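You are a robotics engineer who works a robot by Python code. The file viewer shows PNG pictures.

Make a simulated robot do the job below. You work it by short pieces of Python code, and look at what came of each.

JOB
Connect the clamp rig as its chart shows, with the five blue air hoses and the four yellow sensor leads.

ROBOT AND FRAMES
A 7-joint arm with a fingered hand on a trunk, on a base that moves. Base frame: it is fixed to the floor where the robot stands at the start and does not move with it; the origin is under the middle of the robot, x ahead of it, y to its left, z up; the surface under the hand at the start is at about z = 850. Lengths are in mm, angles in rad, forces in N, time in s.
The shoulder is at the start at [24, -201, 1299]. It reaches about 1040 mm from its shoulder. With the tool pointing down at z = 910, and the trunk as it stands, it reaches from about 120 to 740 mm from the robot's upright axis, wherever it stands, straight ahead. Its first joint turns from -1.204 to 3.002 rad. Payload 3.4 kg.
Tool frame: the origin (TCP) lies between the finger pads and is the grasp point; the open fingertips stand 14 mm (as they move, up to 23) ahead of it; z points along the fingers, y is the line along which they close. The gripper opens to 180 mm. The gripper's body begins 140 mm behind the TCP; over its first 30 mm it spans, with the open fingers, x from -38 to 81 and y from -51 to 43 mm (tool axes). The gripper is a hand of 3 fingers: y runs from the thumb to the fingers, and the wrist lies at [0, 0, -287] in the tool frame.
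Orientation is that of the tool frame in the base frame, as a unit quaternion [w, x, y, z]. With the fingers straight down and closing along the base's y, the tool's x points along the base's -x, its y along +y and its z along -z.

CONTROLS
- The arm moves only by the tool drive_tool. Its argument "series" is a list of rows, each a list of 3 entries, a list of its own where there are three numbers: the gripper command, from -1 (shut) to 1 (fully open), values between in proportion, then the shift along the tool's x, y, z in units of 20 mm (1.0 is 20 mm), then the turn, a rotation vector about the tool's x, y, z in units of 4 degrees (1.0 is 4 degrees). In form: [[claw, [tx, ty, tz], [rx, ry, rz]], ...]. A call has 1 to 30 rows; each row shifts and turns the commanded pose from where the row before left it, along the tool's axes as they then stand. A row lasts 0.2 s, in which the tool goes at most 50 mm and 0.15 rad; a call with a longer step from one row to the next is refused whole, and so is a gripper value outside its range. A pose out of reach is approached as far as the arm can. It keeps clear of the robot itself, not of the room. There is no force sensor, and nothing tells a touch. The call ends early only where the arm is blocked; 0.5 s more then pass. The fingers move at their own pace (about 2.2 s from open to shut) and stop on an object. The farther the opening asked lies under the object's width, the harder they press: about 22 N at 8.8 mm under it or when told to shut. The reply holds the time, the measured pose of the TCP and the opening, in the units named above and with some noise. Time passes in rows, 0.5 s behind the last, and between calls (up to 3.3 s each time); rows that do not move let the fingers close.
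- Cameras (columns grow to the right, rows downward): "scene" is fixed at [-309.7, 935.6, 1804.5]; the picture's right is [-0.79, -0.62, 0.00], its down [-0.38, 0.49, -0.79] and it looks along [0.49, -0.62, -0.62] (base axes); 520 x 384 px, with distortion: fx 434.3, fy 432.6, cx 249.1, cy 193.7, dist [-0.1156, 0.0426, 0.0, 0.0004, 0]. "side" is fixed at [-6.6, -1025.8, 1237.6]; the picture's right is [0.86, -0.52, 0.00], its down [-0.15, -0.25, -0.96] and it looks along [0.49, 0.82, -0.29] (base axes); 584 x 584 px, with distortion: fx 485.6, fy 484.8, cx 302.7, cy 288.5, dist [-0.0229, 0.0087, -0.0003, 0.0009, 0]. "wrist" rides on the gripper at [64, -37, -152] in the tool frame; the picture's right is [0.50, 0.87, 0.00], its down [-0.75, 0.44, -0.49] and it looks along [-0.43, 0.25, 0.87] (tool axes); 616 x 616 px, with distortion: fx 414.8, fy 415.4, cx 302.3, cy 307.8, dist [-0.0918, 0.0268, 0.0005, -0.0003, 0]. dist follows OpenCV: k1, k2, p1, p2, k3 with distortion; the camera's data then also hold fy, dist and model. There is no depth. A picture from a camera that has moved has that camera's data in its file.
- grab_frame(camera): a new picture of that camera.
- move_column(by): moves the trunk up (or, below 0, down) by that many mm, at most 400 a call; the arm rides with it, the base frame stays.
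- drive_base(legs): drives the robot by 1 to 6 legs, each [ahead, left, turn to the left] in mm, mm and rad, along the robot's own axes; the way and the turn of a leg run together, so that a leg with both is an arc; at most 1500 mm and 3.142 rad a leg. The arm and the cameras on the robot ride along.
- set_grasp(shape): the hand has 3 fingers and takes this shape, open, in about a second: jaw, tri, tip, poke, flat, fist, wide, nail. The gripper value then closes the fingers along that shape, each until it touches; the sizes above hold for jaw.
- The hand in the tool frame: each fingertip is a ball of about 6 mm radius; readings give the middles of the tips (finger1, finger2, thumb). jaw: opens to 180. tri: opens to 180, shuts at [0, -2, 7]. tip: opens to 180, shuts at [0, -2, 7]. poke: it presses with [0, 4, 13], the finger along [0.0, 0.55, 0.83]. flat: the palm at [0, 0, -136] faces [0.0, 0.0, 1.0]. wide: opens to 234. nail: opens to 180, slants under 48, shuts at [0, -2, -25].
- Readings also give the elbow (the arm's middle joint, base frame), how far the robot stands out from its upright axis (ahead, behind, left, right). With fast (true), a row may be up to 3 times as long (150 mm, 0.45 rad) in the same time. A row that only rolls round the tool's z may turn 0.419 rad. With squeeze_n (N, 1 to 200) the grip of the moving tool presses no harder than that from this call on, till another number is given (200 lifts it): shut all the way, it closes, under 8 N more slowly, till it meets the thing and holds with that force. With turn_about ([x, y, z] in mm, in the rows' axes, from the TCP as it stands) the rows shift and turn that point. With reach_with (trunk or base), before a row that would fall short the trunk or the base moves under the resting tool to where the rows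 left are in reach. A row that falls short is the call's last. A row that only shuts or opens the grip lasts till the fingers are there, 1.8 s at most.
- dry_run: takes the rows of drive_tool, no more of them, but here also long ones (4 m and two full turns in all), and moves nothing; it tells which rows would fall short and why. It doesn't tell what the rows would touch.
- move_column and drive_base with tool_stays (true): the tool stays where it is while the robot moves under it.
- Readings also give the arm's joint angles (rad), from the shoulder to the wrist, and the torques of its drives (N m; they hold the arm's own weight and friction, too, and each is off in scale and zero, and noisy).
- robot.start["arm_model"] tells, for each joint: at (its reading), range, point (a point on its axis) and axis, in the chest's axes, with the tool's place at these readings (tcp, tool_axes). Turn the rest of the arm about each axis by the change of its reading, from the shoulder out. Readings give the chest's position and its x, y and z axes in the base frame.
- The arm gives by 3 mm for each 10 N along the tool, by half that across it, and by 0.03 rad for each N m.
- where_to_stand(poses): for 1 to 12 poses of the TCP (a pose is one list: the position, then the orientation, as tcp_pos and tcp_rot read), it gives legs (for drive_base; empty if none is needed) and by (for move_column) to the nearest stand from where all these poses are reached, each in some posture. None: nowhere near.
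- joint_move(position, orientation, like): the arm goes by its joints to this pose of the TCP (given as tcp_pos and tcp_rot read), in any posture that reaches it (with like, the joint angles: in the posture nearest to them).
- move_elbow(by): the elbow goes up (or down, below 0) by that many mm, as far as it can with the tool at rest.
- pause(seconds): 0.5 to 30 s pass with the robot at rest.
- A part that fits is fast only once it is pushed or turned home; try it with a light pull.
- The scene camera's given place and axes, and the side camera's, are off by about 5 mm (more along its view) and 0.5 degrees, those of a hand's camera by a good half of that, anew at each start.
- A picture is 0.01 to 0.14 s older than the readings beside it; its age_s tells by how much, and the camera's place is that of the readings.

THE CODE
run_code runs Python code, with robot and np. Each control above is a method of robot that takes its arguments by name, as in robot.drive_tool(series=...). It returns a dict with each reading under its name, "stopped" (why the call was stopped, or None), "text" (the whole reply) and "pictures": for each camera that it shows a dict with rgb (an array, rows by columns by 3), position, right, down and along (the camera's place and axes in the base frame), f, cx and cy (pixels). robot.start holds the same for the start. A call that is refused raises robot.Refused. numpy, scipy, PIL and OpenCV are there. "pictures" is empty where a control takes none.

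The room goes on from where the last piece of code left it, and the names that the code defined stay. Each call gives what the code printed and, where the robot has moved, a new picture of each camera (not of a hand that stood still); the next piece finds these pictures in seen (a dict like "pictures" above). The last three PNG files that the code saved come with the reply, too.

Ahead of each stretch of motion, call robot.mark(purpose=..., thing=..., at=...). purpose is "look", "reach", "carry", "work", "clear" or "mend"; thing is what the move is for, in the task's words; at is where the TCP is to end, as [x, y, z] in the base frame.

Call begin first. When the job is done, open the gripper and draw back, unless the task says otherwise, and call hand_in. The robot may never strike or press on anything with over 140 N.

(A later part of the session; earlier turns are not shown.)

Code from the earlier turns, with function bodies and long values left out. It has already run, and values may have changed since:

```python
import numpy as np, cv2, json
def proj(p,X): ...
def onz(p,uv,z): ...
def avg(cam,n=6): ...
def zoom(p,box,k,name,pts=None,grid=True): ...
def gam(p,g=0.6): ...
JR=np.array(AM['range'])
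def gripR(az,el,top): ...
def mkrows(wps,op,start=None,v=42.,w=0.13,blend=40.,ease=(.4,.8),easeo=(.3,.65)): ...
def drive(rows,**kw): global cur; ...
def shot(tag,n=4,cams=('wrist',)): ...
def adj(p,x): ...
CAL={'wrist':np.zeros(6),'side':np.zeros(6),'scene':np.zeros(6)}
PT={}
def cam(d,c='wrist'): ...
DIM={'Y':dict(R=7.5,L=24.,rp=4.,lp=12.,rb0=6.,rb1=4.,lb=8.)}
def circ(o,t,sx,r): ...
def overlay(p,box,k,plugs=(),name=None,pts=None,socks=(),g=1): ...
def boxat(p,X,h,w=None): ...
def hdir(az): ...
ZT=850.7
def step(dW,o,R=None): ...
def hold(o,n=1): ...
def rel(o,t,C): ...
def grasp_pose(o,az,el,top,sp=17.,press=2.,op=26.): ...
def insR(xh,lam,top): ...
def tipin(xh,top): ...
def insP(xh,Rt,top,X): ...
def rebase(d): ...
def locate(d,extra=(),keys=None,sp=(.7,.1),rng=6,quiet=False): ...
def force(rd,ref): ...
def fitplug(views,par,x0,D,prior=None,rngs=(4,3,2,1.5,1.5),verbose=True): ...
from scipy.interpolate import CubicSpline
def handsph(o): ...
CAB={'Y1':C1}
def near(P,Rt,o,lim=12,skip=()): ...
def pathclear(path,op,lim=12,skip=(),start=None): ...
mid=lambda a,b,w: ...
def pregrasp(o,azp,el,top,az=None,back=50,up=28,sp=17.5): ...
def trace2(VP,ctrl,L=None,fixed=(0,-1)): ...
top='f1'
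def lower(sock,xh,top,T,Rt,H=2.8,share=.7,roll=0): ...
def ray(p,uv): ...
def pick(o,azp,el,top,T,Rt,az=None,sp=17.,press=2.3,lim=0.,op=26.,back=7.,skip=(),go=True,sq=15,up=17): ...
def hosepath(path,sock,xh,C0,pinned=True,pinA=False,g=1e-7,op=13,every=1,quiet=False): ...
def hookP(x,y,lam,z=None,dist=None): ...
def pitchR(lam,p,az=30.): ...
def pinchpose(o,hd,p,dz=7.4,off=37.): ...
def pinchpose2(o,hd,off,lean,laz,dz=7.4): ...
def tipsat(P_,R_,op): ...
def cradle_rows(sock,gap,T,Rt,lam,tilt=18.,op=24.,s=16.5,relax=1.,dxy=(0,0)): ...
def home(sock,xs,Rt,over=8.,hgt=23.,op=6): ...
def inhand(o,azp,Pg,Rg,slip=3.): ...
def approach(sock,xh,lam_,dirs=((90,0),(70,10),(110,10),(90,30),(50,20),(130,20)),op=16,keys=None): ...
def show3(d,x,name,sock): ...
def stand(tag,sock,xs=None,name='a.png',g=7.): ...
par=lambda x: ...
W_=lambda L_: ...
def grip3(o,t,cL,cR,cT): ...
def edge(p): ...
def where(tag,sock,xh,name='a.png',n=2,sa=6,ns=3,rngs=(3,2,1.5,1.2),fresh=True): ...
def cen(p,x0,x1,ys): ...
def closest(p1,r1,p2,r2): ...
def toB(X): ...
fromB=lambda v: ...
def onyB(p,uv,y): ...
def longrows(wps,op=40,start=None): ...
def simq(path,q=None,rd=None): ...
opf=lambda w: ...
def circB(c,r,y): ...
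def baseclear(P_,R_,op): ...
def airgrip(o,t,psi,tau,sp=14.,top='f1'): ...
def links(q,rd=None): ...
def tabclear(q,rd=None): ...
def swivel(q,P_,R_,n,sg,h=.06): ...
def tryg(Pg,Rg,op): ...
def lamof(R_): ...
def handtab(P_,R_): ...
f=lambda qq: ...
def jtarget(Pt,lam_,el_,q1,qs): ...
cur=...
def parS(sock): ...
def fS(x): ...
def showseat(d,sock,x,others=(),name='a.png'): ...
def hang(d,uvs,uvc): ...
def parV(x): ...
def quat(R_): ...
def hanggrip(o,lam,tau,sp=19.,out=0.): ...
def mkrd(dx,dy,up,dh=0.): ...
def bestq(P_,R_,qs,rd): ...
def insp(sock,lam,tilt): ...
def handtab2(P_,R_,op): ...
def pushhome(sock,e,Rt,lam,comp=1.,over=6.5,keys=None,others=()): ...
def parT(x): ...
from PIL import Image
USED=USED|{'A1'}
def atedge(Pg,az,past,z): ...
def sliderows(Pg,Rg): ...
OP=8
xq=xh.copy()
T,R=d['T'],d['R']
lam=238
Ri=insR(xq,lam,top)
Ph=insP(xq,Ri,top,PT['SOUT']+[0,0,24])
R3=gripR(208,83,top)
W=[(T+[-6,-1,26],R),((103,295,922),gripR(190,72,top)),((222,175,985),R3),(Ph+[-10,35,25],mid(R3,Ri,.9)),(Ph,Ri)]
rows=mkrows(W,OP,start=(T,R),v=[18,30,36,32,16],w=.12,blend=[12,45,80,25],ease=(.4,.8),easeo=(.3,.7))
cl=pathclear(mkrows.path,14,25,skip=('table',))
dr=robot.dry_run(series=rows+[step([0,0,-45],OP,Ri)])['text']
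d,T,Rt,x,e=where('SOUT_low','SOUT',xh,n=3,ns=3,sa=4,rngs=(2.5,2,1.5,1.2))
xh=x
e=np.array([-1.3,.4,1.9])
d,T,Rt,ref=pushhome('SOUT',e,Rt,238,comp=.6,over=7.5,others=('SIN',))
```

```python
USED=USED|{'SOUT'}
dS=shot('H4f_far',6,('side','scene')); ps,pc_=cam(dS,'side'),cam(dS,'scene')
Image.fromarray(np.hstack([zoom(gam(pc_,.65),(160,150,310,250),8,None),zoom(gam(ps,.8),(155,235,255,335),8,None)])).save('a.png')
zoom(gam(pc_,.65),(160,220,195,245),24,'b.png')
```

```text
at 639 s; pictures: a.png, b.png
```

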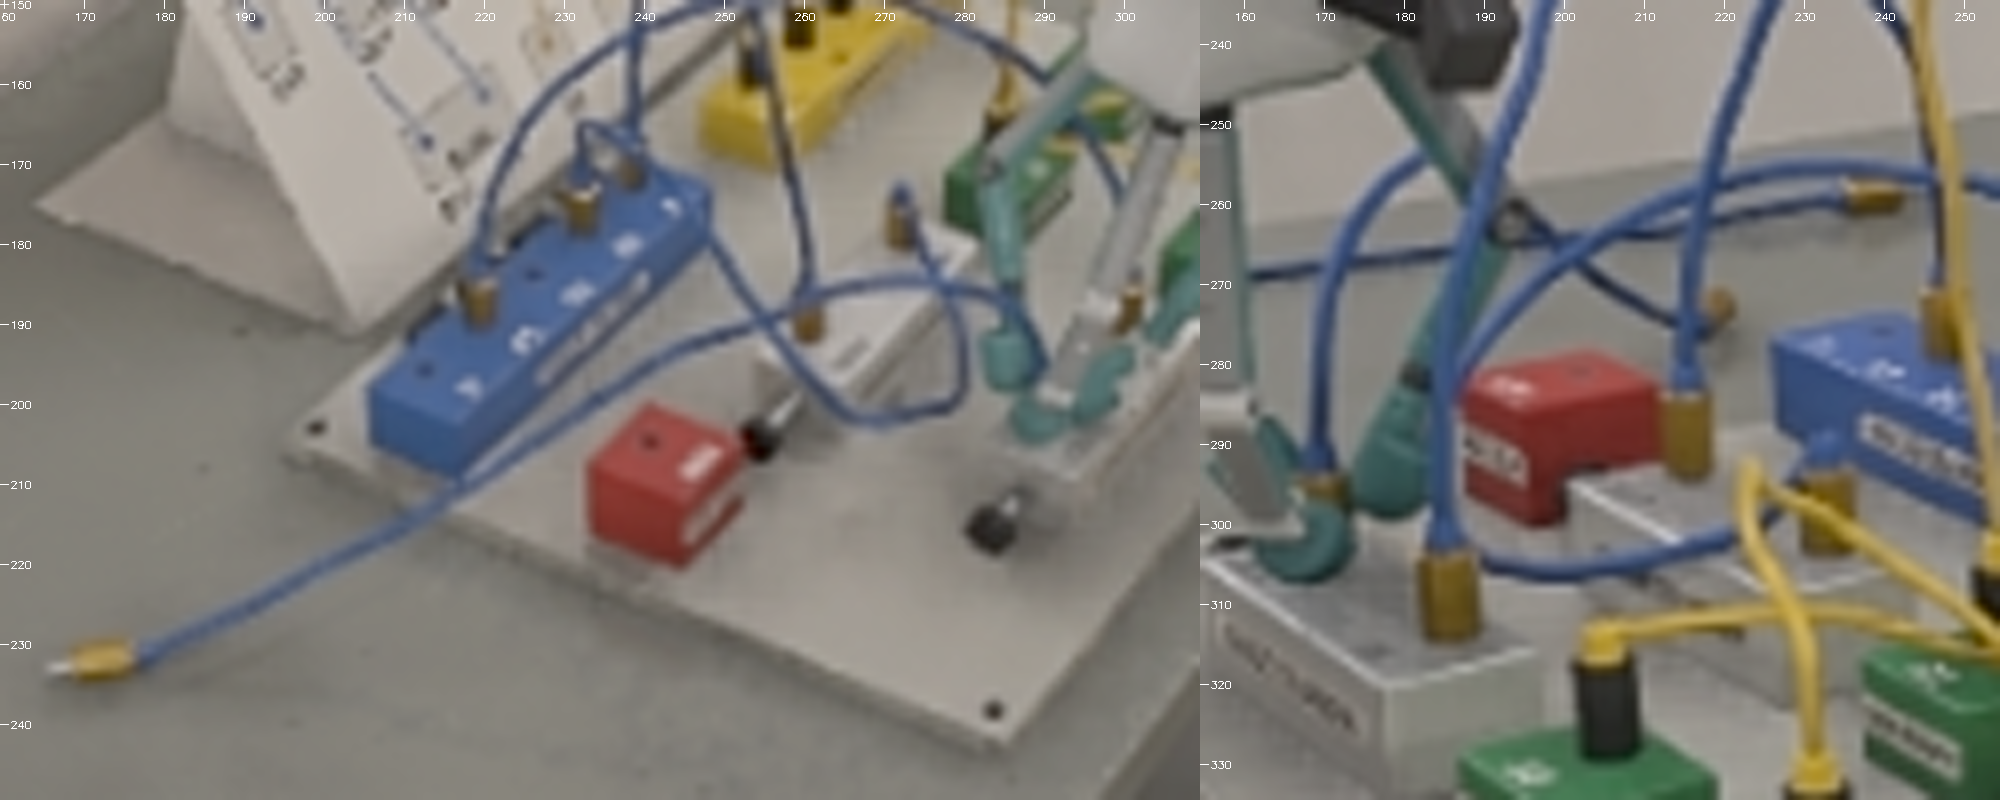

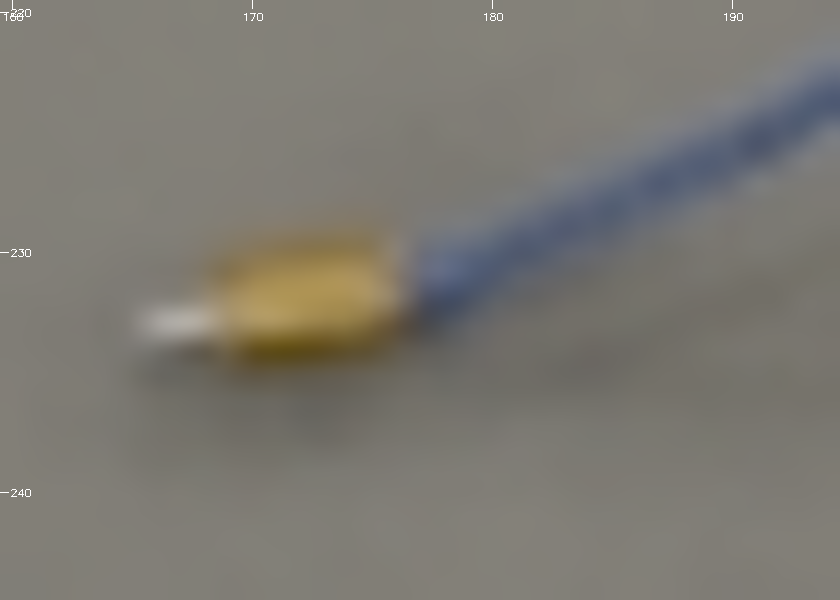

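```python
X,e_=closest(pc_['position'],ray(pc_,(172.5,232))[0],ps['position'],ray(ps,(218.8,273.2))[0]); print(X,e_)
g=onz(pc_,[(168.8,232.8),(176.3,231.6)],858); az_=np.degrees(np.arctan2(*(g[0]-g[1])[[1,0]])); print(g,az_)
x0=np.r_[g[0],az_,0]
xp=fitplug([pc_,ps],par,x0,DIM['B'],prior=lambda y:(y-x0)/[6,6,6,15,15],rngs=(2,1.5,1.5,1.2)); o,t=par(xp)
a=overlay(pc_,(160,222,190,243),30,[(o,t,DIM['B'])],g=.65); b=overlay(ps,(205,263,230,284),30,[(o,t,DIM['B'])],g=.7); Image.fromarray(np.hstack([a,b])).save('a.png')
C_=[(289.5,194),(287,188.5),(281,185.7),(272,184.5),(262,186),(252,190),(241,195),(229,202.5),(216,210.5),(203,218),(190,225),(180,230.3)]
S_=[(169.5,287),(170,275),(172,264),(177,257),(183,254),(196,263),(201,267),(208,272),(214,275)]
CAB['H4']=trace2([(pc_,C_),(ps,S_)],[PT['SOUT']+[0,0,31.6],(265,-12,975),(295,25,985),(335,80,960),(380,135,925),(420,190,890),(455,235,865),o-31.6*t],L=425); print(CAB['H4'][::10].round())
```

```text
[491.44 288.86 858.36] -2.2855972770296855
[[496.78 299.23 858.  ]
 [482.12 280.34 858.  ]] 52.16933612608889
fit [497.52 299.52 856.76  50.99   4.5 ] n [15, 12] med 0.10 sd [1.32 1.68 1.59 5.37 5.77]
length 432.0 cost 18
[[258. -24. 928.]
 [266. -11. 961.]
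 [283.  14. 981.]
 [306.  42. 986.]
 [330.  66. 977.]
 [354.  86. 957.]
 [376. 107. 938.]
 [396. 132. 920.]
 [413. 159. 904.]
 [431. 188. 890.]
 [449. 217. 878.]
 [465. 247. 866.]]
at 639 s; pictures: a.png
```

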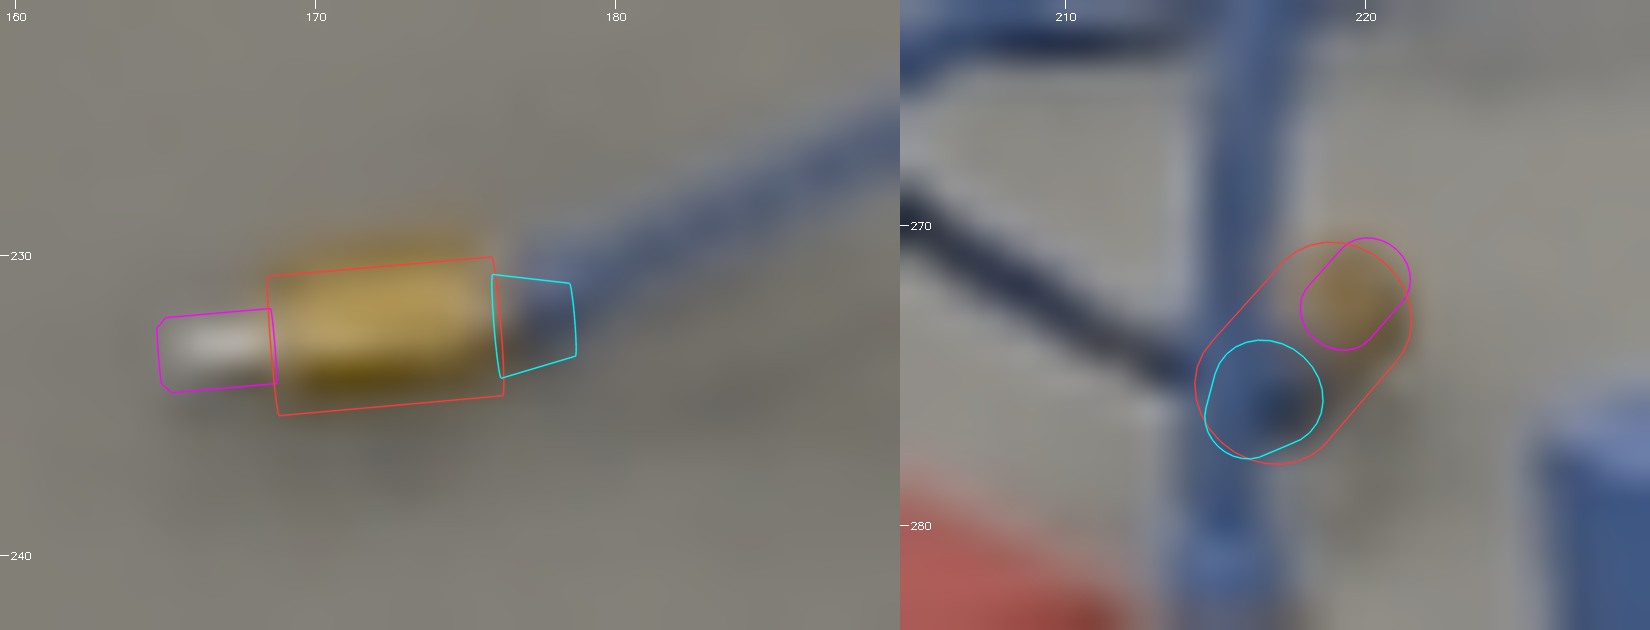

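```python
from scipy.optimize import minimize
NS=17; l_=425/NS
def shape2(th):
    P=np.vstack([[0,928.-ZT],[0,928.-ZT]+np.cumsum(l_*np.c_[np.cos(th[:-1]),np.sin(th[:-1])],0)]); t=np.array([np.cos(th[-1]),np.sin(th[-1])]); n=np.array([t[1],-t[0]]); sh=P[-1]+31.6*t
    return P,sh,np.array([sh+11.5*t+3.7*n,sh+6.9*n,sh-23.6*t+6.9*n]),sh-11*t
def solve2(D,w,Wp,th0=None):
    def E(th):
        P,sh,c,com=shape2(th); dth=np.diff(np.r_[np.pi/2,th]); k=np.ones(NS+1); k[0]=k[-1]=kk
        return 1e3*((k*dth**2).sum()/(2*l_)+w*l_*((P[1:,1]+P[:-1,1])/2).sum()+Wp*com[1])
    th0=np.r_[np.interp(np.linspace(0,1,NS),[0,.3,.6,1],[1.3,-.3,-.5,-.3]),-.1] if th0 is None else th0
    r=minimize(E,th0,method='SLSQP',constraints=[dict(type='eq',fun=lambda th:shape2(th)[1][0]-D),dict(type='ineq',fun=lambda th:np.r_[shape2(th)[2][:,1],shape2(th)[0][:,1]-2.5])],options=dict(maxiter=400,ftol=1e-9)); return r.x
def droop(w,Wp,Lh=34.):
    n=12; l=Lh/n
    def E(th):
        P=np.cumsum(l*np.c_[np.cos(th),np.sin(th)],0); return 1e3*((np.diff(np.r_[0,th])**2).sum()/(2*l)+w*l*P[:,1].sum()+Wp*(P[-1,1]+20.6*np.sin(th[-1])))
    return np.degrees(minimize(E,np.zeros(n)).x[-1])
kk=1.5
C=CAB['H4']; u=(o-PT['SOUT'])[:2]; D=np.linalg.norm(u); u/=D; obs=np.c_[(C[:,:2]-PT['SOUT'][:2])@u,C[:,2]-ZT]; print(D,obs[::10].round().tolist())
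for Wp in(1e-4,2e-4,3e-4,5e-4): print('Wp',Wp,'droop',droop(1e-6,Wp),droop(1e-6,Wp,60))
for w in(3e-7,1e-6,2e-6):
  for Wp in(1.5e-4,3e-4,5e-4):
    out=[]
    for D_ in(420,402,393,380,365,350,330,300):
        th=solve2(D_,w,Wp); P=shape2(th)[0]; out.append('%d: %.0f/%.0f z%.0f'%(D_,np.degrees(th[-1]),np.degrees(th[-3:-1].mean()),P[:,1].max()))
    print(w,Wp,' | '.join(out))
```

```text
402.51062867296224 [[0.0, 78.0], [15.0, 110.0], [45.0, 130.0], [81.0, 136.0], [115.0, 126.0], [145.0, 106.0], [175.0, 87.0], [207.0, 69.0], [240.0, 53.0], [273.0, 40.0], [307.0, 27.0], [341.0, 15.0]]
Wp 0.0001 droop -8.011476696172432 -19.90722867835691
Wp 0.0002 droop -15.226625705302753 -33.91220093338046
Wp 0.0003 droop -21.89898853734317 -44.39540459746098
Wp 0.0005 droop -33.271627160113546 -58.11680403226339
3e-07 0.00015 420: -12/-14 z118 | 402: -15/-18 z135 | 393: -16/-19 z141 | 380: -16/-21 z151 | 365: -23/-28 z161 | 350: -33/-37 z172 | 330: -45/-47 z182 | 300: -61/-61 z194
3e-07 0.0003 420: -9/-12 z118 | 402: -9/-14 z133 | 393: -12/-17 z140 | 380: -16/-21 z151 | 365: -16/-23 z160 | 350: -16/-25 z168 | 330: -25/-34 z181 | 300: -53/-56 z196
3e-07 0.0005 420: -4/-10 z117 | 402: 0/-8 z130 | 393: -0/-9 z137 | 380: -0/-10 z145 | 365: -15/-23 z160 | 350: -16/-25 z168 | 330: -16/-27 z178 | 300: -16/-31 z191
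1e-06 0.00015 420: 1/2 z108 | 402: 4/4 z119 | 393: 4/4 z124 | 380: 4/4 z131 | 365: 5/4 z140 | 350: 5/4 z148 | 330: 5/4 z156 | 300: 8/4 z171
1e-06 0.0003 420: 0/1 z108 | 402: 1/4 z118 | 393: 1/4 z124 | 380: 1/4 z131 | 365: 2/5 z140 | 350: 3/5 z148 | 330: 3/5 z156 | 300: 5/4 z170
1e-06 0.0005 420: -0/1 z108 | 402: -0/4 z118 | 393: 0/4 z124 | 380: -0/4 z130 | 365: 0/4 z140 | 350: -0/5 z148 | 330: 0/5 z155 | 300: 2/5 z169
2e-06 0.00015 420: 3/4 z102 | 402: 4/4 z111 | 393: 4/4 z114 | 380: 5/4 z122 | 365: 5/4 z129 | 350: 5/4 z136 | 330: 5/4 z144 | 300: 5/4 z157
2e-06 0.0003 420: 1/4 z102 | 402: 1/4 z111 | 393: 1/4 z114 | 380: 1/4 z122 | 365: 2/4 z129 | 350: 2/4 z136 | 330: 2/4 z144 | 300: 2/4 z157
2e-06 0.0005 420: -0/3 z102 | 402: -0/4 z111 | 393: -0/4 z114 | 380: 0/4 z122 | 365: 0/4 z129 | 350: 0/4 z136 | 330: -0/4 z144 | 300: -0/4 z157
at 639 s; pictures: none, as the robot has not moved
```

```python
oF=np.array([497,299,858.2]); azF=53.
Ppre,Rg,Pg=pregrasp(oF,azF,43,top,back=36,up=22,sp=17); print(Ppre,Pg,near(Pg,Rg,26,30,skip=('table',)))
for azn in(53,57,61):
    on=np.r_[PT['SOUT'][:2]+348*hdir(azn)[:2],858.2]; P_,R_=grasp_pose(on,azn,43,top); print(azn,on.round(),near(P_,R_,26,40,skip=('table','~H4')))
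T0_=T+[0,0,2.]
W=[(T0_+[-14,-12,50],Rt),((228,5,1030),gripR(262,98,top)),((275,140,1045),gripR(325,84,top)),((400,235,985),gripR(25,62,top)),(Ppre,Rg)]
rows=mkrows(W,30,start=(T0_,Rt),v=[22,40,46,46,28],w=.2,blend=[20,45,60,45],ease=(.6,)); cl=pathclear(mkrows.path,30,25,skip=('table',)); print(len(rows),cl)
res=simq(mkrows.path); Q=np.array([a[0] for a in res]); print(round(max(a[1] for a in res),1),res[-1][0].round(2),np.minimum(Q-JR[:,0],JR[:,1]-Q).min(0).round(2))
pre=[step([-.2,-.3,4.8],OP,Rt),step([-.2,-.3,4.8],OP,Rt),step([0,0,-1.],OP,Rt),step([0,0,0],30,Rt)]
print(robot.dry_run(series=pre+rows+longrows([(Pg,Rg)],26,start=(Ppre,Rg)))['text'])
H4c=CAB.pop('H4'); xq=np.array([0,.6,5,18,0])
for H in(110,90,70,50,30,10,-12):
    best=[]
    for lam in(36,46,56,64):
        Ri=insR(xq,lam,top)
        for dx,dy in([(0,0)] if H<15 else [(a,b) for a in(0,8,16,24) for b in(-16,-8,0,8)]):
            c=near(insP(xq,Ri,top,PT['B1']+[dx,dy,H]),Ri,14,40,skip=('man',)); k=list(c)[0]; best.append((c[k][0],lam,dx,dy,k,c[k][1]))
    print(H,sorted(best,reverse=True)[:4],[b for b in best if b[2]==b[3]==0])
CAB['H4']=H4c
```

```text
[470.88 264.34 912.97] [486.73 285.37 866.42] {'~H4': (11.3, 'thd')}
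53 [468. 254. 858.] {'man': (10.7, 'f2p'), 'plate': (23.9, 'f2m'), 'air': (31.9, 'palm')}
57 [448. 268. 858.] {'man': (25.5, 'f2p'), 'plate': (32.5, 'f2p'), 'air': (35.9, 'palm')}
61 [427. 280. 858.] {}
21 {'sl': (7.0, 'f1d', 0), 'slrod': (24.4, 'f2d', 0), 'plugSOUT': (5.0, 'thd', 0), '~H3': (3.7, 'thp', 1), '~H4': (7.9, 'thd', 1)}
0.0 [ 1.43  0.98 -1.87  1.82 -2.2   0.41 -1.53] [1.38 0.7  0.7  0.19 0.61 0.39 1.47]
every row is in reach
fingertips at the last pose, as now bent (base frame): [[495.0, 292.0, 870.0], [497.0, 278.0, 858.0], [481.0, 290.0, 860.0]]
110 [(38.6, 64, 24, -8, '~H3', 'thd'), (38.1, 46, 24, 8, '~H3', 'thd'), (37.8, 56, 24, 0, '~H3', 'thd'), (37.6, 64, 24, 0, '~H3', 'thd')] [(16.3, 36, 0, 0, '~H1', 'f2m'), (19.2, 46, 0, 0, '~H3', 'thd'), (18.9, 56, 0, 0, '~H3', 'thd'), (19.0, 64, 0, 0, '~H3', 'thd')]
90 [(29.4, 64, 24, -16, '~H3', 'thm'), (29.0, 36, 24, 0, '~H3', 'thd'), (28.6, 56, 24, -16, '~H3', 'thm'), (28.6, 36, 24, 8, '~H3', 'thd')] [(8.9, 36, 0, 0, '~H3', 'thd'), (7.5, 46, 0, 0, '~H3', 'thd'), (6.7, 56, 0, 0, '~H3', 'thd'), (6.6, 64, 0, 0, '~H3', 'thd')]
70 [(22.5, 64, 24, -16, '~H3', 'thm'), (21.1, 56, 24, -16, '~H3', 'thm'), (20.8, 36, 24, -16, '~H3', 'thm'), (20.1, 46, 24, -16, '~H3', 'thm')] [(-1.8, 36, 0, 0, '~H3', 'thd'), (-3.7, 46, 0, 0, '~H3', 'thd'), (-5.2, 56, 0, 0, '~H3', 'thm'), (-4.7, 64, 0, 0, '~H3', 'thm')]
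50 [(15.9, 64, 24, -16, '~H3', 'thm'), (14.9, 36, 24, -16, '~H3', 'thm'), (14.8, 56, 24, -16, '~H3', 'thm'), (14.4, 46, 24, -16, '~H3', 'thm')] [(-5.7, 36, 0, 0, '~H3', 'thm'), (-6.1, 46, 0, 0, '~H3', 'thm'), (-6.9, 56, 0, 0, '~H3', 'thm'), (-7.5, 64, 0, 0, '~H3', 'thm')]
30 [(9.9, 36, 24, -16, '~H3', 'thm'), (9.3, 64, 24, -16, '~H3', 'thm'), (8.8, 46, 24, -16, '~H3', 'thm'), (8.6, 56, 24, -16, '~H3', 'thm')] [(-2.1, 36, 0, 0, '~H3', 'thm'), (-1.6, 46, 0, 0, '~H3', 'thm'), (-2.4, 56, 0, 0, '~H3', 'thm'), (-3.7, 64, 0, 0, '~H3', 'thm')]
10 [(2.6, 46, 0, 0, '~H3', 'thm'), (2.1, 56, 0, 0, '~H3', 'thp'), (1.6, 36, 0, 0, '~H3', 'thm'), (-1.3, 64, 0, 0, '~H3', 'thp')] [(1.6, 36, 0, 0, '~H3', 'thm'), (2.6, 46, 0, 0, '~H3', 'thm'), (2.1, 56, 0, 0, '~H3', 'thp'), (-1.3, 64, 0, 0, '~H3', 'thp')]
-12 [(1.5, 46, 0, 0, '~H3', 'thp'), (0.7, 36, 0, 0, '~H2', 'f2d'), (-0.9, 56, 0, 0, '~H3', 'thp'), (-2.4, 64, 0, 0, '~H3', 'thp')] [(0.7, 36, 0, 0, '~H2', 'f2d'), (1.5, 46, 0, 0, '~H3', 'thp'), (-0.9, 56, 0, 0, '~H3', 'thp'), (-2.4, 64, 0, 0, '~H3', 'thp')]
at 639 s; pictures: scene, wrist, side
```

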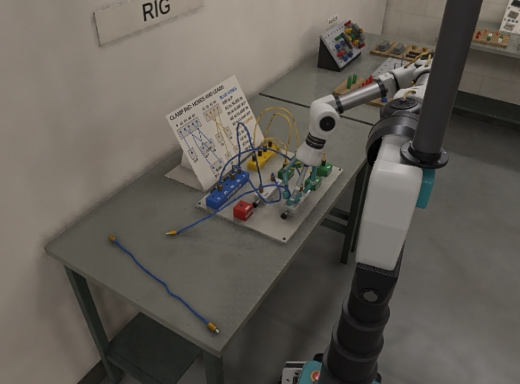

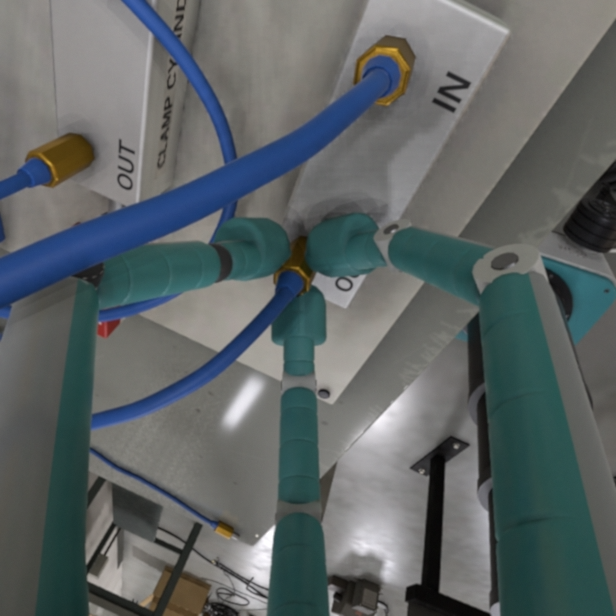

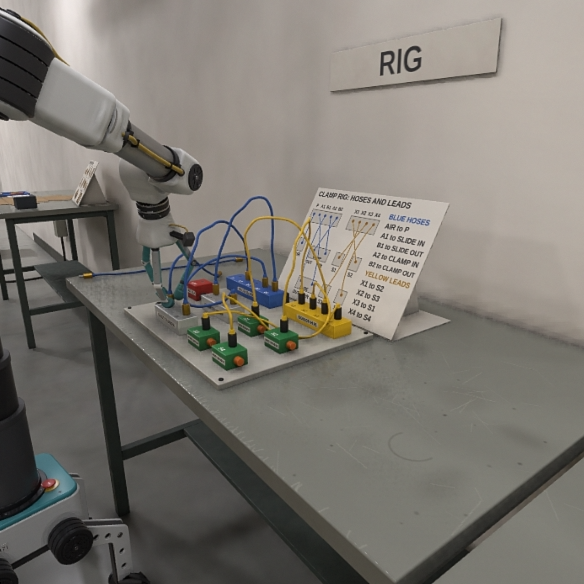

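```python
r=drive(pre[:2]); print('F',force(cur,ref))
robot.mark(purpose="clear",thing="blue air hose plug at SLIDE OUT",at=W[0][0].tolist()); drive(pre[2:]+rows[:3])
robot.mark(purpose="reach",thing="far plug of the fourth blue air hose",at=Pg.tolist()); r=drive(rows[3:]+hold(30,1),fast=True)
d=rebase(shot('H4f_pre',4,('wrist','scene','side'))); T,Rt,pw2=locate(d)
xp3=fitplug([pw2,cam(d,'scene')],parT,[497,299,53,-3],DIM['B'],rngs=(7,5,4,3,2,1.5,1.5)); o,t=parT(xp3)
overlay(pw2,boxat(pw2,o-12*t,55),8,[(o,t,DIM['B'])],'a.png',g=.7)
overlay(cam(d,'side'),(158,282,198,320),24,[(*parS(k)([0]*5),DIM['B']) for k in('SIN','SOUT')],'b.png',g=.8)[0,0]
```

```text
t 640.2 stopped None tcp [257.1, -27.8, 917.7] [0.159, -0.682, 0.712, 0.052] open 17.5 tips [[8.9, 5.2, 5.2], [-9.7, 6.8, 6.0], [0.4, -11.3, 5.8]]
   q [1.36, 1.778, -1.798, 2.227, -1.688, 0.881, 0.742] tq [5.85, 5.01, 10.08, 3.64, 0.98, -1.28, 0.08] elbow [-2.6, -355.5, 1322.5] chest [-131.1, 203.8, 1316.8]
F [-1.73  0.85 -6.78]
t 642.6 stopped None tcp [243.5, -33.1, 976.1] [-0.149, 0.704, -0.693, -0.048] open 30.6 tips [[17.7, 10.5, 7.0], [-17.9, 10.6, 6.6], [-0.5, -20.4, 6.6]]
   q [1.388, 1.862, -1.656, 2.304, -1.587, 1.045, 0.667] tq [3.02, 4.21, 8.1, 2.53, 0.81, -0.27, 0.09] elbow [-33.9, -363.2, 1329.8] chest [-131.6, 203.9, 1316.9]
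t 646.8 stopped None tcp [473.1, 261.7, 913.6] [-0.079, 0.688, 0.607, 0.391] open 30.7 tips [[17.7, 10.5, 7.0], [-17.9, 10.6, 6.6], [-0.5, -20.4, 6.6]]
   q [1.361, 0.997, -1.777, 1.834, -2.208, 0.457, -1.562] tq [17.28, 3.16, 9.51, 2.9, 0.38, -0.68, 0.08] elbow [240.3, -210.9, 1262.3] chest [-130.6, 207.3, 1319.9]
locate [] shift [ 0. -0. -0.] turn [0. 0. 0.] res 
fit [496.91 296.76  47.08 -13.3 ] n [75, 18] med 0.13 sd [0.21 0.24 0.79 2.28]
at 647 s; pictures: scene, wrist, side, a.png, b.png
```

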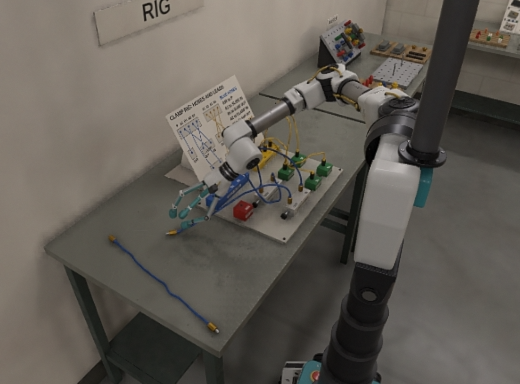

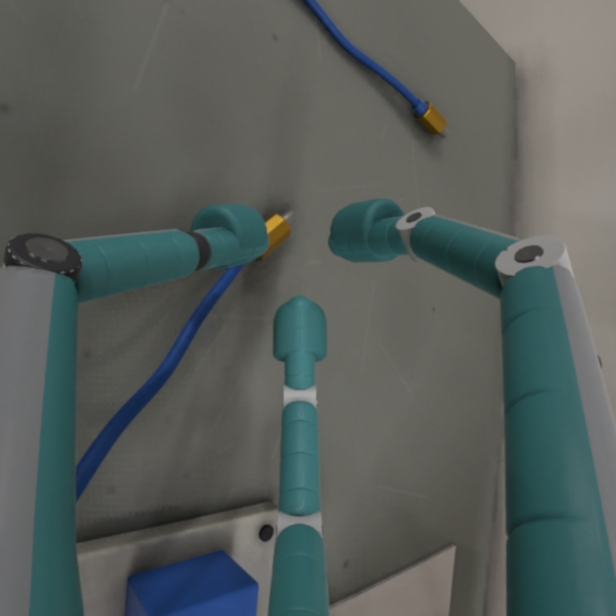

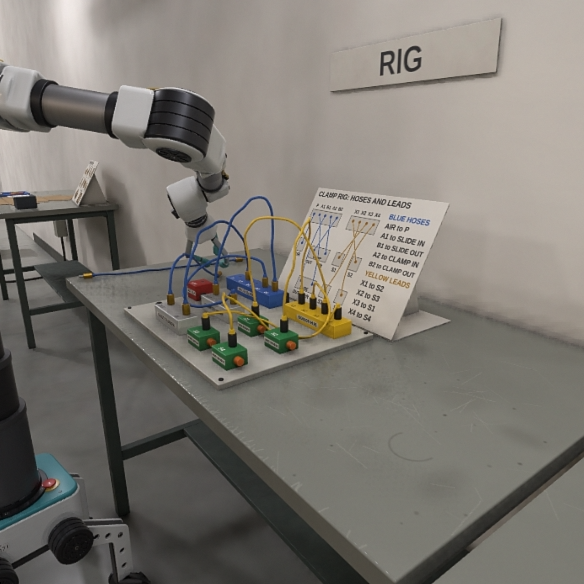

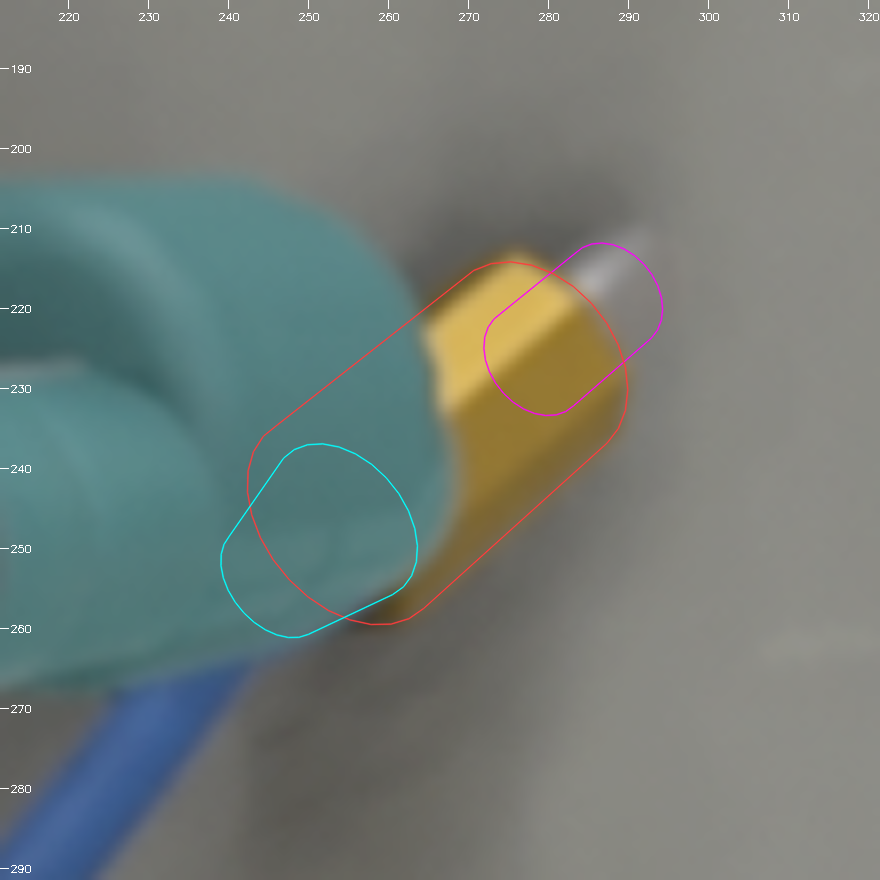

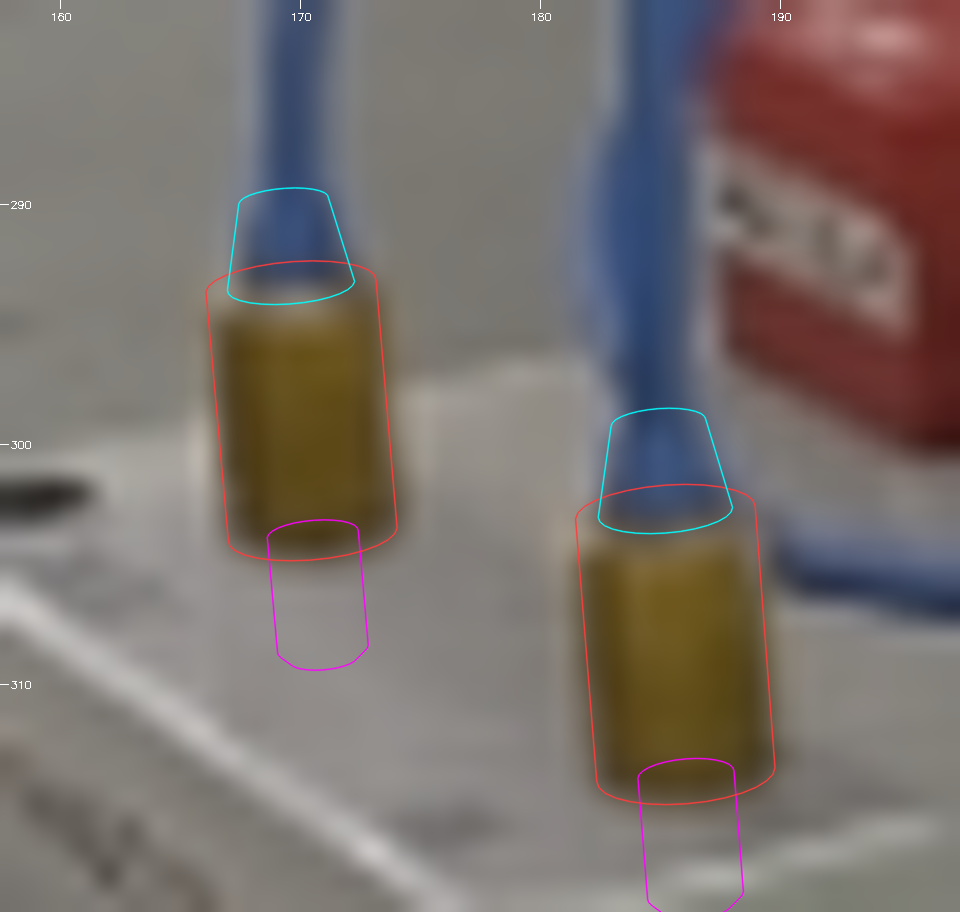

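```python
pc_=adj(avg('scene',10)[0],CAL['scene']); ims=[]
for pit in(0,-7,-15):
    x_=fitplug([pw2,pc_],lambda y:parT([*y,pit]),xp3[:3],DIM['B'],rngs=(3,2,1.5,1.5)); P0=parT([*x_,pit])
    ims.append(np.vstack([overlay(pw2,(250,200,310,265),10,[(*P0,DIM['B'])],g=.9),overlay(pc_,(162,225,182,240),30,[(*P0,DIM['B'])],g=.65)]))
Image.fromarray(np.hstack(ims)).save('a.png')
```

```text
fit [497.81 297.74  50.14] n [75, 17] med 0.12 sd [0.18 0.16 0.6 ]
fit [497.27 297.17  48.5 ] n [75, 17] med 0.11 sd [0.16 0.16 0.58]
fit [496.85 296.64  46.6 ] n [76, 18] med 0.14 sd [0.16 0.17 0.57]
at 647 s; pictures: a.png
```

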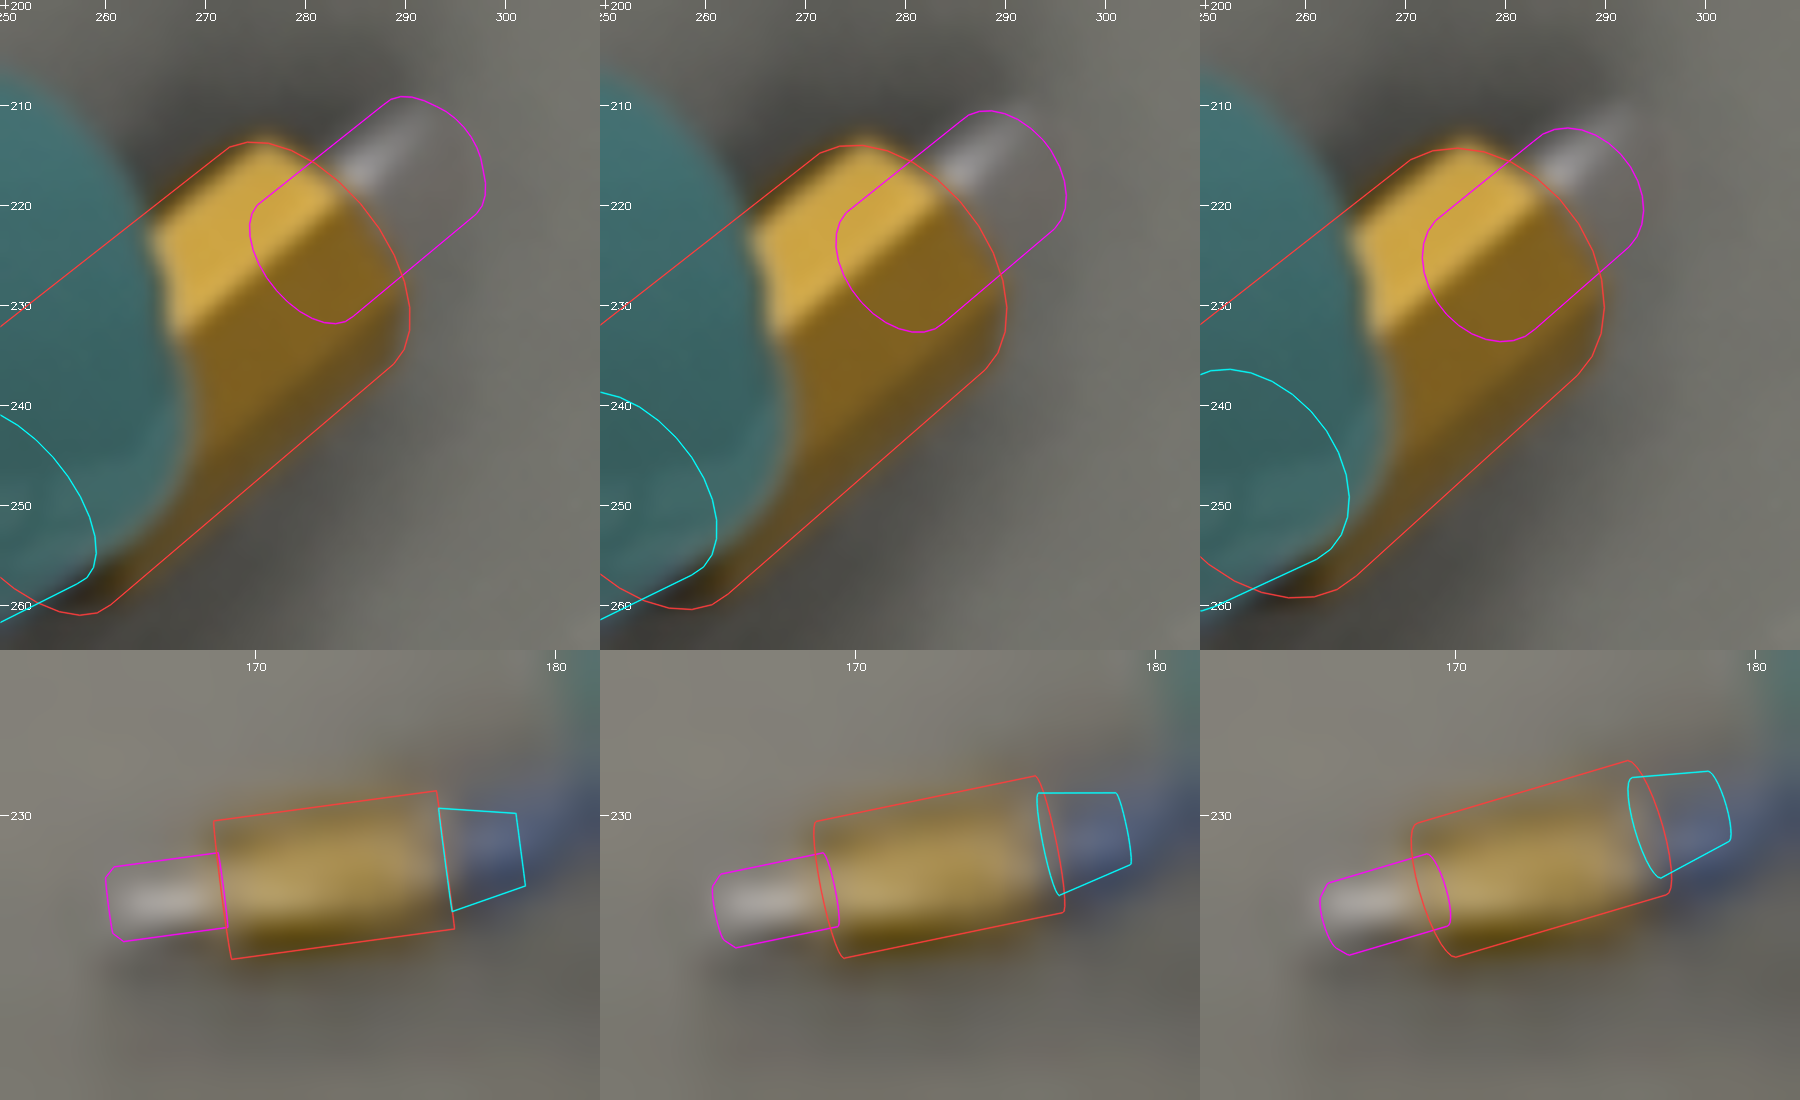

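```python
S,N=handsph(26); print([(n,*s.round()) for n,s in zip(N,S) if n not in('f1d','f2d','thd','f1m','f2m','thm','f1p','f2p','thp')])
for w_,Wp in((2.5e-7,5.5e-4),(2e-7,6e-4),(1.5e-7,6e-4)):
    out=[]
    for D_ in(402,393,385,375,365,355,345):
        a=solve2(D_,w_,Wp); b=solve2(D_,w_,Wp,np.r_[np.interp(np.linspace(0,1,NS),[0,.3,.6,1],[1.3,-.2,-.7,-.45]),-.28]); out.append('%d: %.0f/%.0f'%(D_,np.degrees(a[-1]),np.degrees(b[-1])))
    print(w_,Wp,out,shape2(solve2(402,w_,Wp))[0][::2].round().tolist())
for D_ in(393,378,365,350):
    th=solve2(D_,2.5e-7,5.5e-4,np.r_[np.interp(np.linspace(0,1,NS),[0,.3,.6,1],[1.3,-.2,-.7,-.45]),-.28]); P2=shape2(th)[0]; P2=CubicSpline(np.arange(len(P2)),P2)(np.linspace(0,NS,80))
    azn=58; C=np.c_[PT['SOUT'][:2]+P2[:,:1]*hdir(azn)[:2],P2[:,1]+ZT]; on=PT['SOUT'][:2]+D_*hdir(azn)[:2]; out=[]
    for yaw in(0,10,20):
        for el in(43,47):
            P_,R_=airgrip(*parT([*on,azn-yaw,-16]),0,el-16,18.5); Cc=P_+S[:,:3]@R_.T; dv=np.linalg.norm(Cc[:,None]-C[None,:-10],axis=2).min(1)-2.5-S[:,3]; out.append('y%d e%d %.0f %s'%(yaw,el,dv.min(),N[dv.argmin()]))
    print(D_,round(np.degrees(th[-1])),out)
```

```text
[(np.str_('palm'), np.float64(28.0), np.float64(0.0), np.float64(-150.0), np.float64(16.0)), (np.str_('palm'), np.float64(21.0), np.float64(18.0), np.float64(-150.0), np.float64(16.0)), (np.str_('palm'), np.float64(5.0), np.float64(28.0), np.float64(-150.0), np.float64(16.0)), (np.str_('palm'), np.float64(-14.0), np.float64(24.0), np.float64(-150.0), np.float64(16.0)), (np.str_('palm'), np.float64(-26.0), np.float64(10.0), np.float64(-150.0), np.float64(16.0)), (np.str_('palm'), np.float64(-26.0), np.float64(-10.0), np.float64(-150.0), np.float64(16.0)), (np.str_('palm'), np.float64(-14.0), np.float64(-24.0), np.float64(-150.0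), np.float64(16.0)), (np.str_('palm'), np.float64(5.0), np.float64(-28.0), np.float64(-150.0), np.float64(16.0)), (np.str_('palm'), np.float64(21.0), np.float64(-18.0), np.float64(-150.0), np.float64(16.0)), (np.str_('wrist'), np.float64(0.0), np.float64(0.0), np.float64(-175.0), np.float64(38.0)), (np.str_('wrist'), np.float64(0.0), np.float64(0.0), np.float64(-205.0), np.float64(33.0)), (np.str_('wrist'), np.float64(0.0), np.float64(0.0), np.float64(-235.0), np.float64(36.0)), (np.str_('wrist'), np.float64(0.0), np.float64(0.0), np.float64(-287.0), np.float64(55.0)), (np.str_('cam'), np.float64(64.0), np.float64(-37.0), np.float64(-152.0), np.float64(14.0)), (np.str_('cam'), np.float64(72.0), np.float64(-42.0), np.float64(-166.0), np.float64(19.0))]
2.5e-07 0.00055 ['402: -2/-2', '393: -1/-1', '385: -1/-1', '375: -7/-7', '365: -16/-16', '355: -16/-16', '345: -16/-16'] [[0.0, 77.0], [26.0, 119.0], [74.0, 131.0], [122.0, 120.0], [167.0, 98.0], [210.0, 72.0], [252.0, 46.0], [298.0, 24.0], [346.0, 11.0]]
2e-07 0.0006 ['402: -4/-4', '393: -4/-4', '385: -6/-6', '375: -13/-13', '365: -16/-16', '355: -16/-16', '345: -16/-16'] [[0.0, 77.0], [26.0, 119.0], [73.0, 132.0], [122.0, 122.0], [168.0, 101.0], [210.0, 76.0], [253.0, 50.0], [298.0, 28.0], [346.0, 13.0]]
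1.5e-07 0.0006 ['402: -8/-8', '393: -10/-10', '385: -13/-13', '375: -16/-16', '365: -16/-16', '355: -16/-16', '345: -16/-16'] [[0.0, 77.0], [26.0, 119.0], [73.0, 133.0], [122.0, 126.0], [168.0, 106.0], [212.0, 82.0], [255.0, 56.0], [299.0, 33.0], [346.0, 16.0]]
393 -1 ['y0 e43 23 palm', 'y0 e47 35 palm', 'y10 e43 24 f2m', 'y10 e47 26 f2m', 'y20 e43 11 f2m', 'y20 e47 14 f2m']
378 -4 ['y0 e43 9 palm', 'y0 e47 20 palm', 'y10 e43 16 palm', 'y10 e47 24 f2m', 'y20 e43 6 f2p', 'y20 e47 11 f2m']
365 -16 ['y0 e43 -11 palm', 'y0 e47 -1 palm', 'y10 e43 -4 palm', 'y10 e47 7 palm', 'y20 e43 -8 f2p', 'y20 e47 -1 f2p']
350 -16 ['y0 e43 -18 wrist', 'y0 e47 -10 palm', 'y10 e43 -13 palm', 'y10 e47 -2 palm', 'y20 e43 -10 f2p', 'y20 e47 -5 f2p']
at 647 s; pictures: none, as the robot has not moved
```

```python
o=np.array([497.8,297.7,858.2]); azp=50.1; OP=10; H4c=CAB.pop('H4')
res=pick(o,azp,46,top,T,Rt,sp=17,press=2.,sq=10)
if res is not None:
    Pg,Rg=res; on=np.r_[PT['SOUT'][:2]+365*hdir(56)[:2],858.2]; Pn,Rn=grasp_pose(on,52,46,top,sp=17,press=2.); Pn=Pn+[0,0,7.5]
    rows=mkrows([(Pg+[-2,-1,7],Rg),(Pn,Rn)],OP,start=(Pg,Rg),v=[7,13],blend=4,ease=(.7,),easeo=(.5,)); print(len(rows),near(Pn,Rn,30,30))
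    robot.mark(purpose="carry",thing="far plug of the fourth blue air hose, nearer so that the hose raises its rear for a firm grip",at=Pn.tolist())
    drive(rows+[step([0,0,0],33,Rn)]+hold(33,1))
    d=rebase(shot('H4f_near',4,('wrist','scene','side'))); pw3=cam(d,'wrist'); pc_=cam(d,'scene')
    xp4=fitplug([pw3,pc_],parT,[*on[:2],52,-10],DIM['B'],rngs=(7,5,4,3,2,1.5,1.5)); o,t=parT(xp4); rel(o,t,d['T']+np.array(cur['fingertips'])@d['R'].T)
    a=overlay(pw3,(235,205,335,315),8,[(o,t,DIM['B'])],g=.7); b=overlay(pc_,boxat(pc_,o,18),24,[(o,t,DIM['B'])],g=.65); n_=min(a.shape[0],b.shape[0]); Image.fromarray(np.hstack([a[:n_],b[:n_]])).save('a.png')
```

```text
grasp [487.19 285.01 866.33] {}
t 649.7 stopped None tcp [487.2, 287.5, 868.0] [-0.067, 0.71, 0.594, 0.372] open 19.0 tips [[7.3, 3.7, 3.6], [-9.9, 7.0, 6.6], [-0.1, -12.7, 6.7]]
   q [1.262, 0.862, -1.733, 1.703, -2.304, 0.503, -1.459] tq [16.5, 3.52, 7.07, 2.75, 0.47, 0.09, 0.1] elbow [261.2, -170.0, 1238.2] chest [-130.7, 207.3, 1328.1]
tips [871.   859.56 858.6 ] [[ -0.45  -8.17   3.6 ]
 [ 11.01   5.07   6.6 ]
 [-10.95   6.44   6.7 ]]
5 {'table': (4.8, 'f2d')}
t 652.1 stopped None tcp [450.5, 268.2, 872.9] [-0.074, 0.701, 0.606, 0.369] open 32.5 tips [[19.2, 11.1, 7.2], [-19.2, 11.4, 7.5], [0.4, -21.6, 6.9]]
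   q [1.246, 0.949, -1.726, 1.829, -2.34, 0.518, -1.456] tq [17.89, 3.26, 9.03, 3.72, 0.43, -0.61, 0.12] elbow [244.5, -195.3, 1239.1] chest [-130.3, 207.1, 1328.1]
fit [458.68 279.17  51.45  -3.85] n [140, 9] med 0.25 sd [0.18 0.17 0.5  0.85]
   s 5.1 side -1.1 up 26.1 dist 26.1
   s -16.7 side -20.2 up 1.0 dist 20.3
   s -17.1 side 18.1 up 2.4 dist 18.3
at 652 s; pictures: scene, wrist, side, a.png
```

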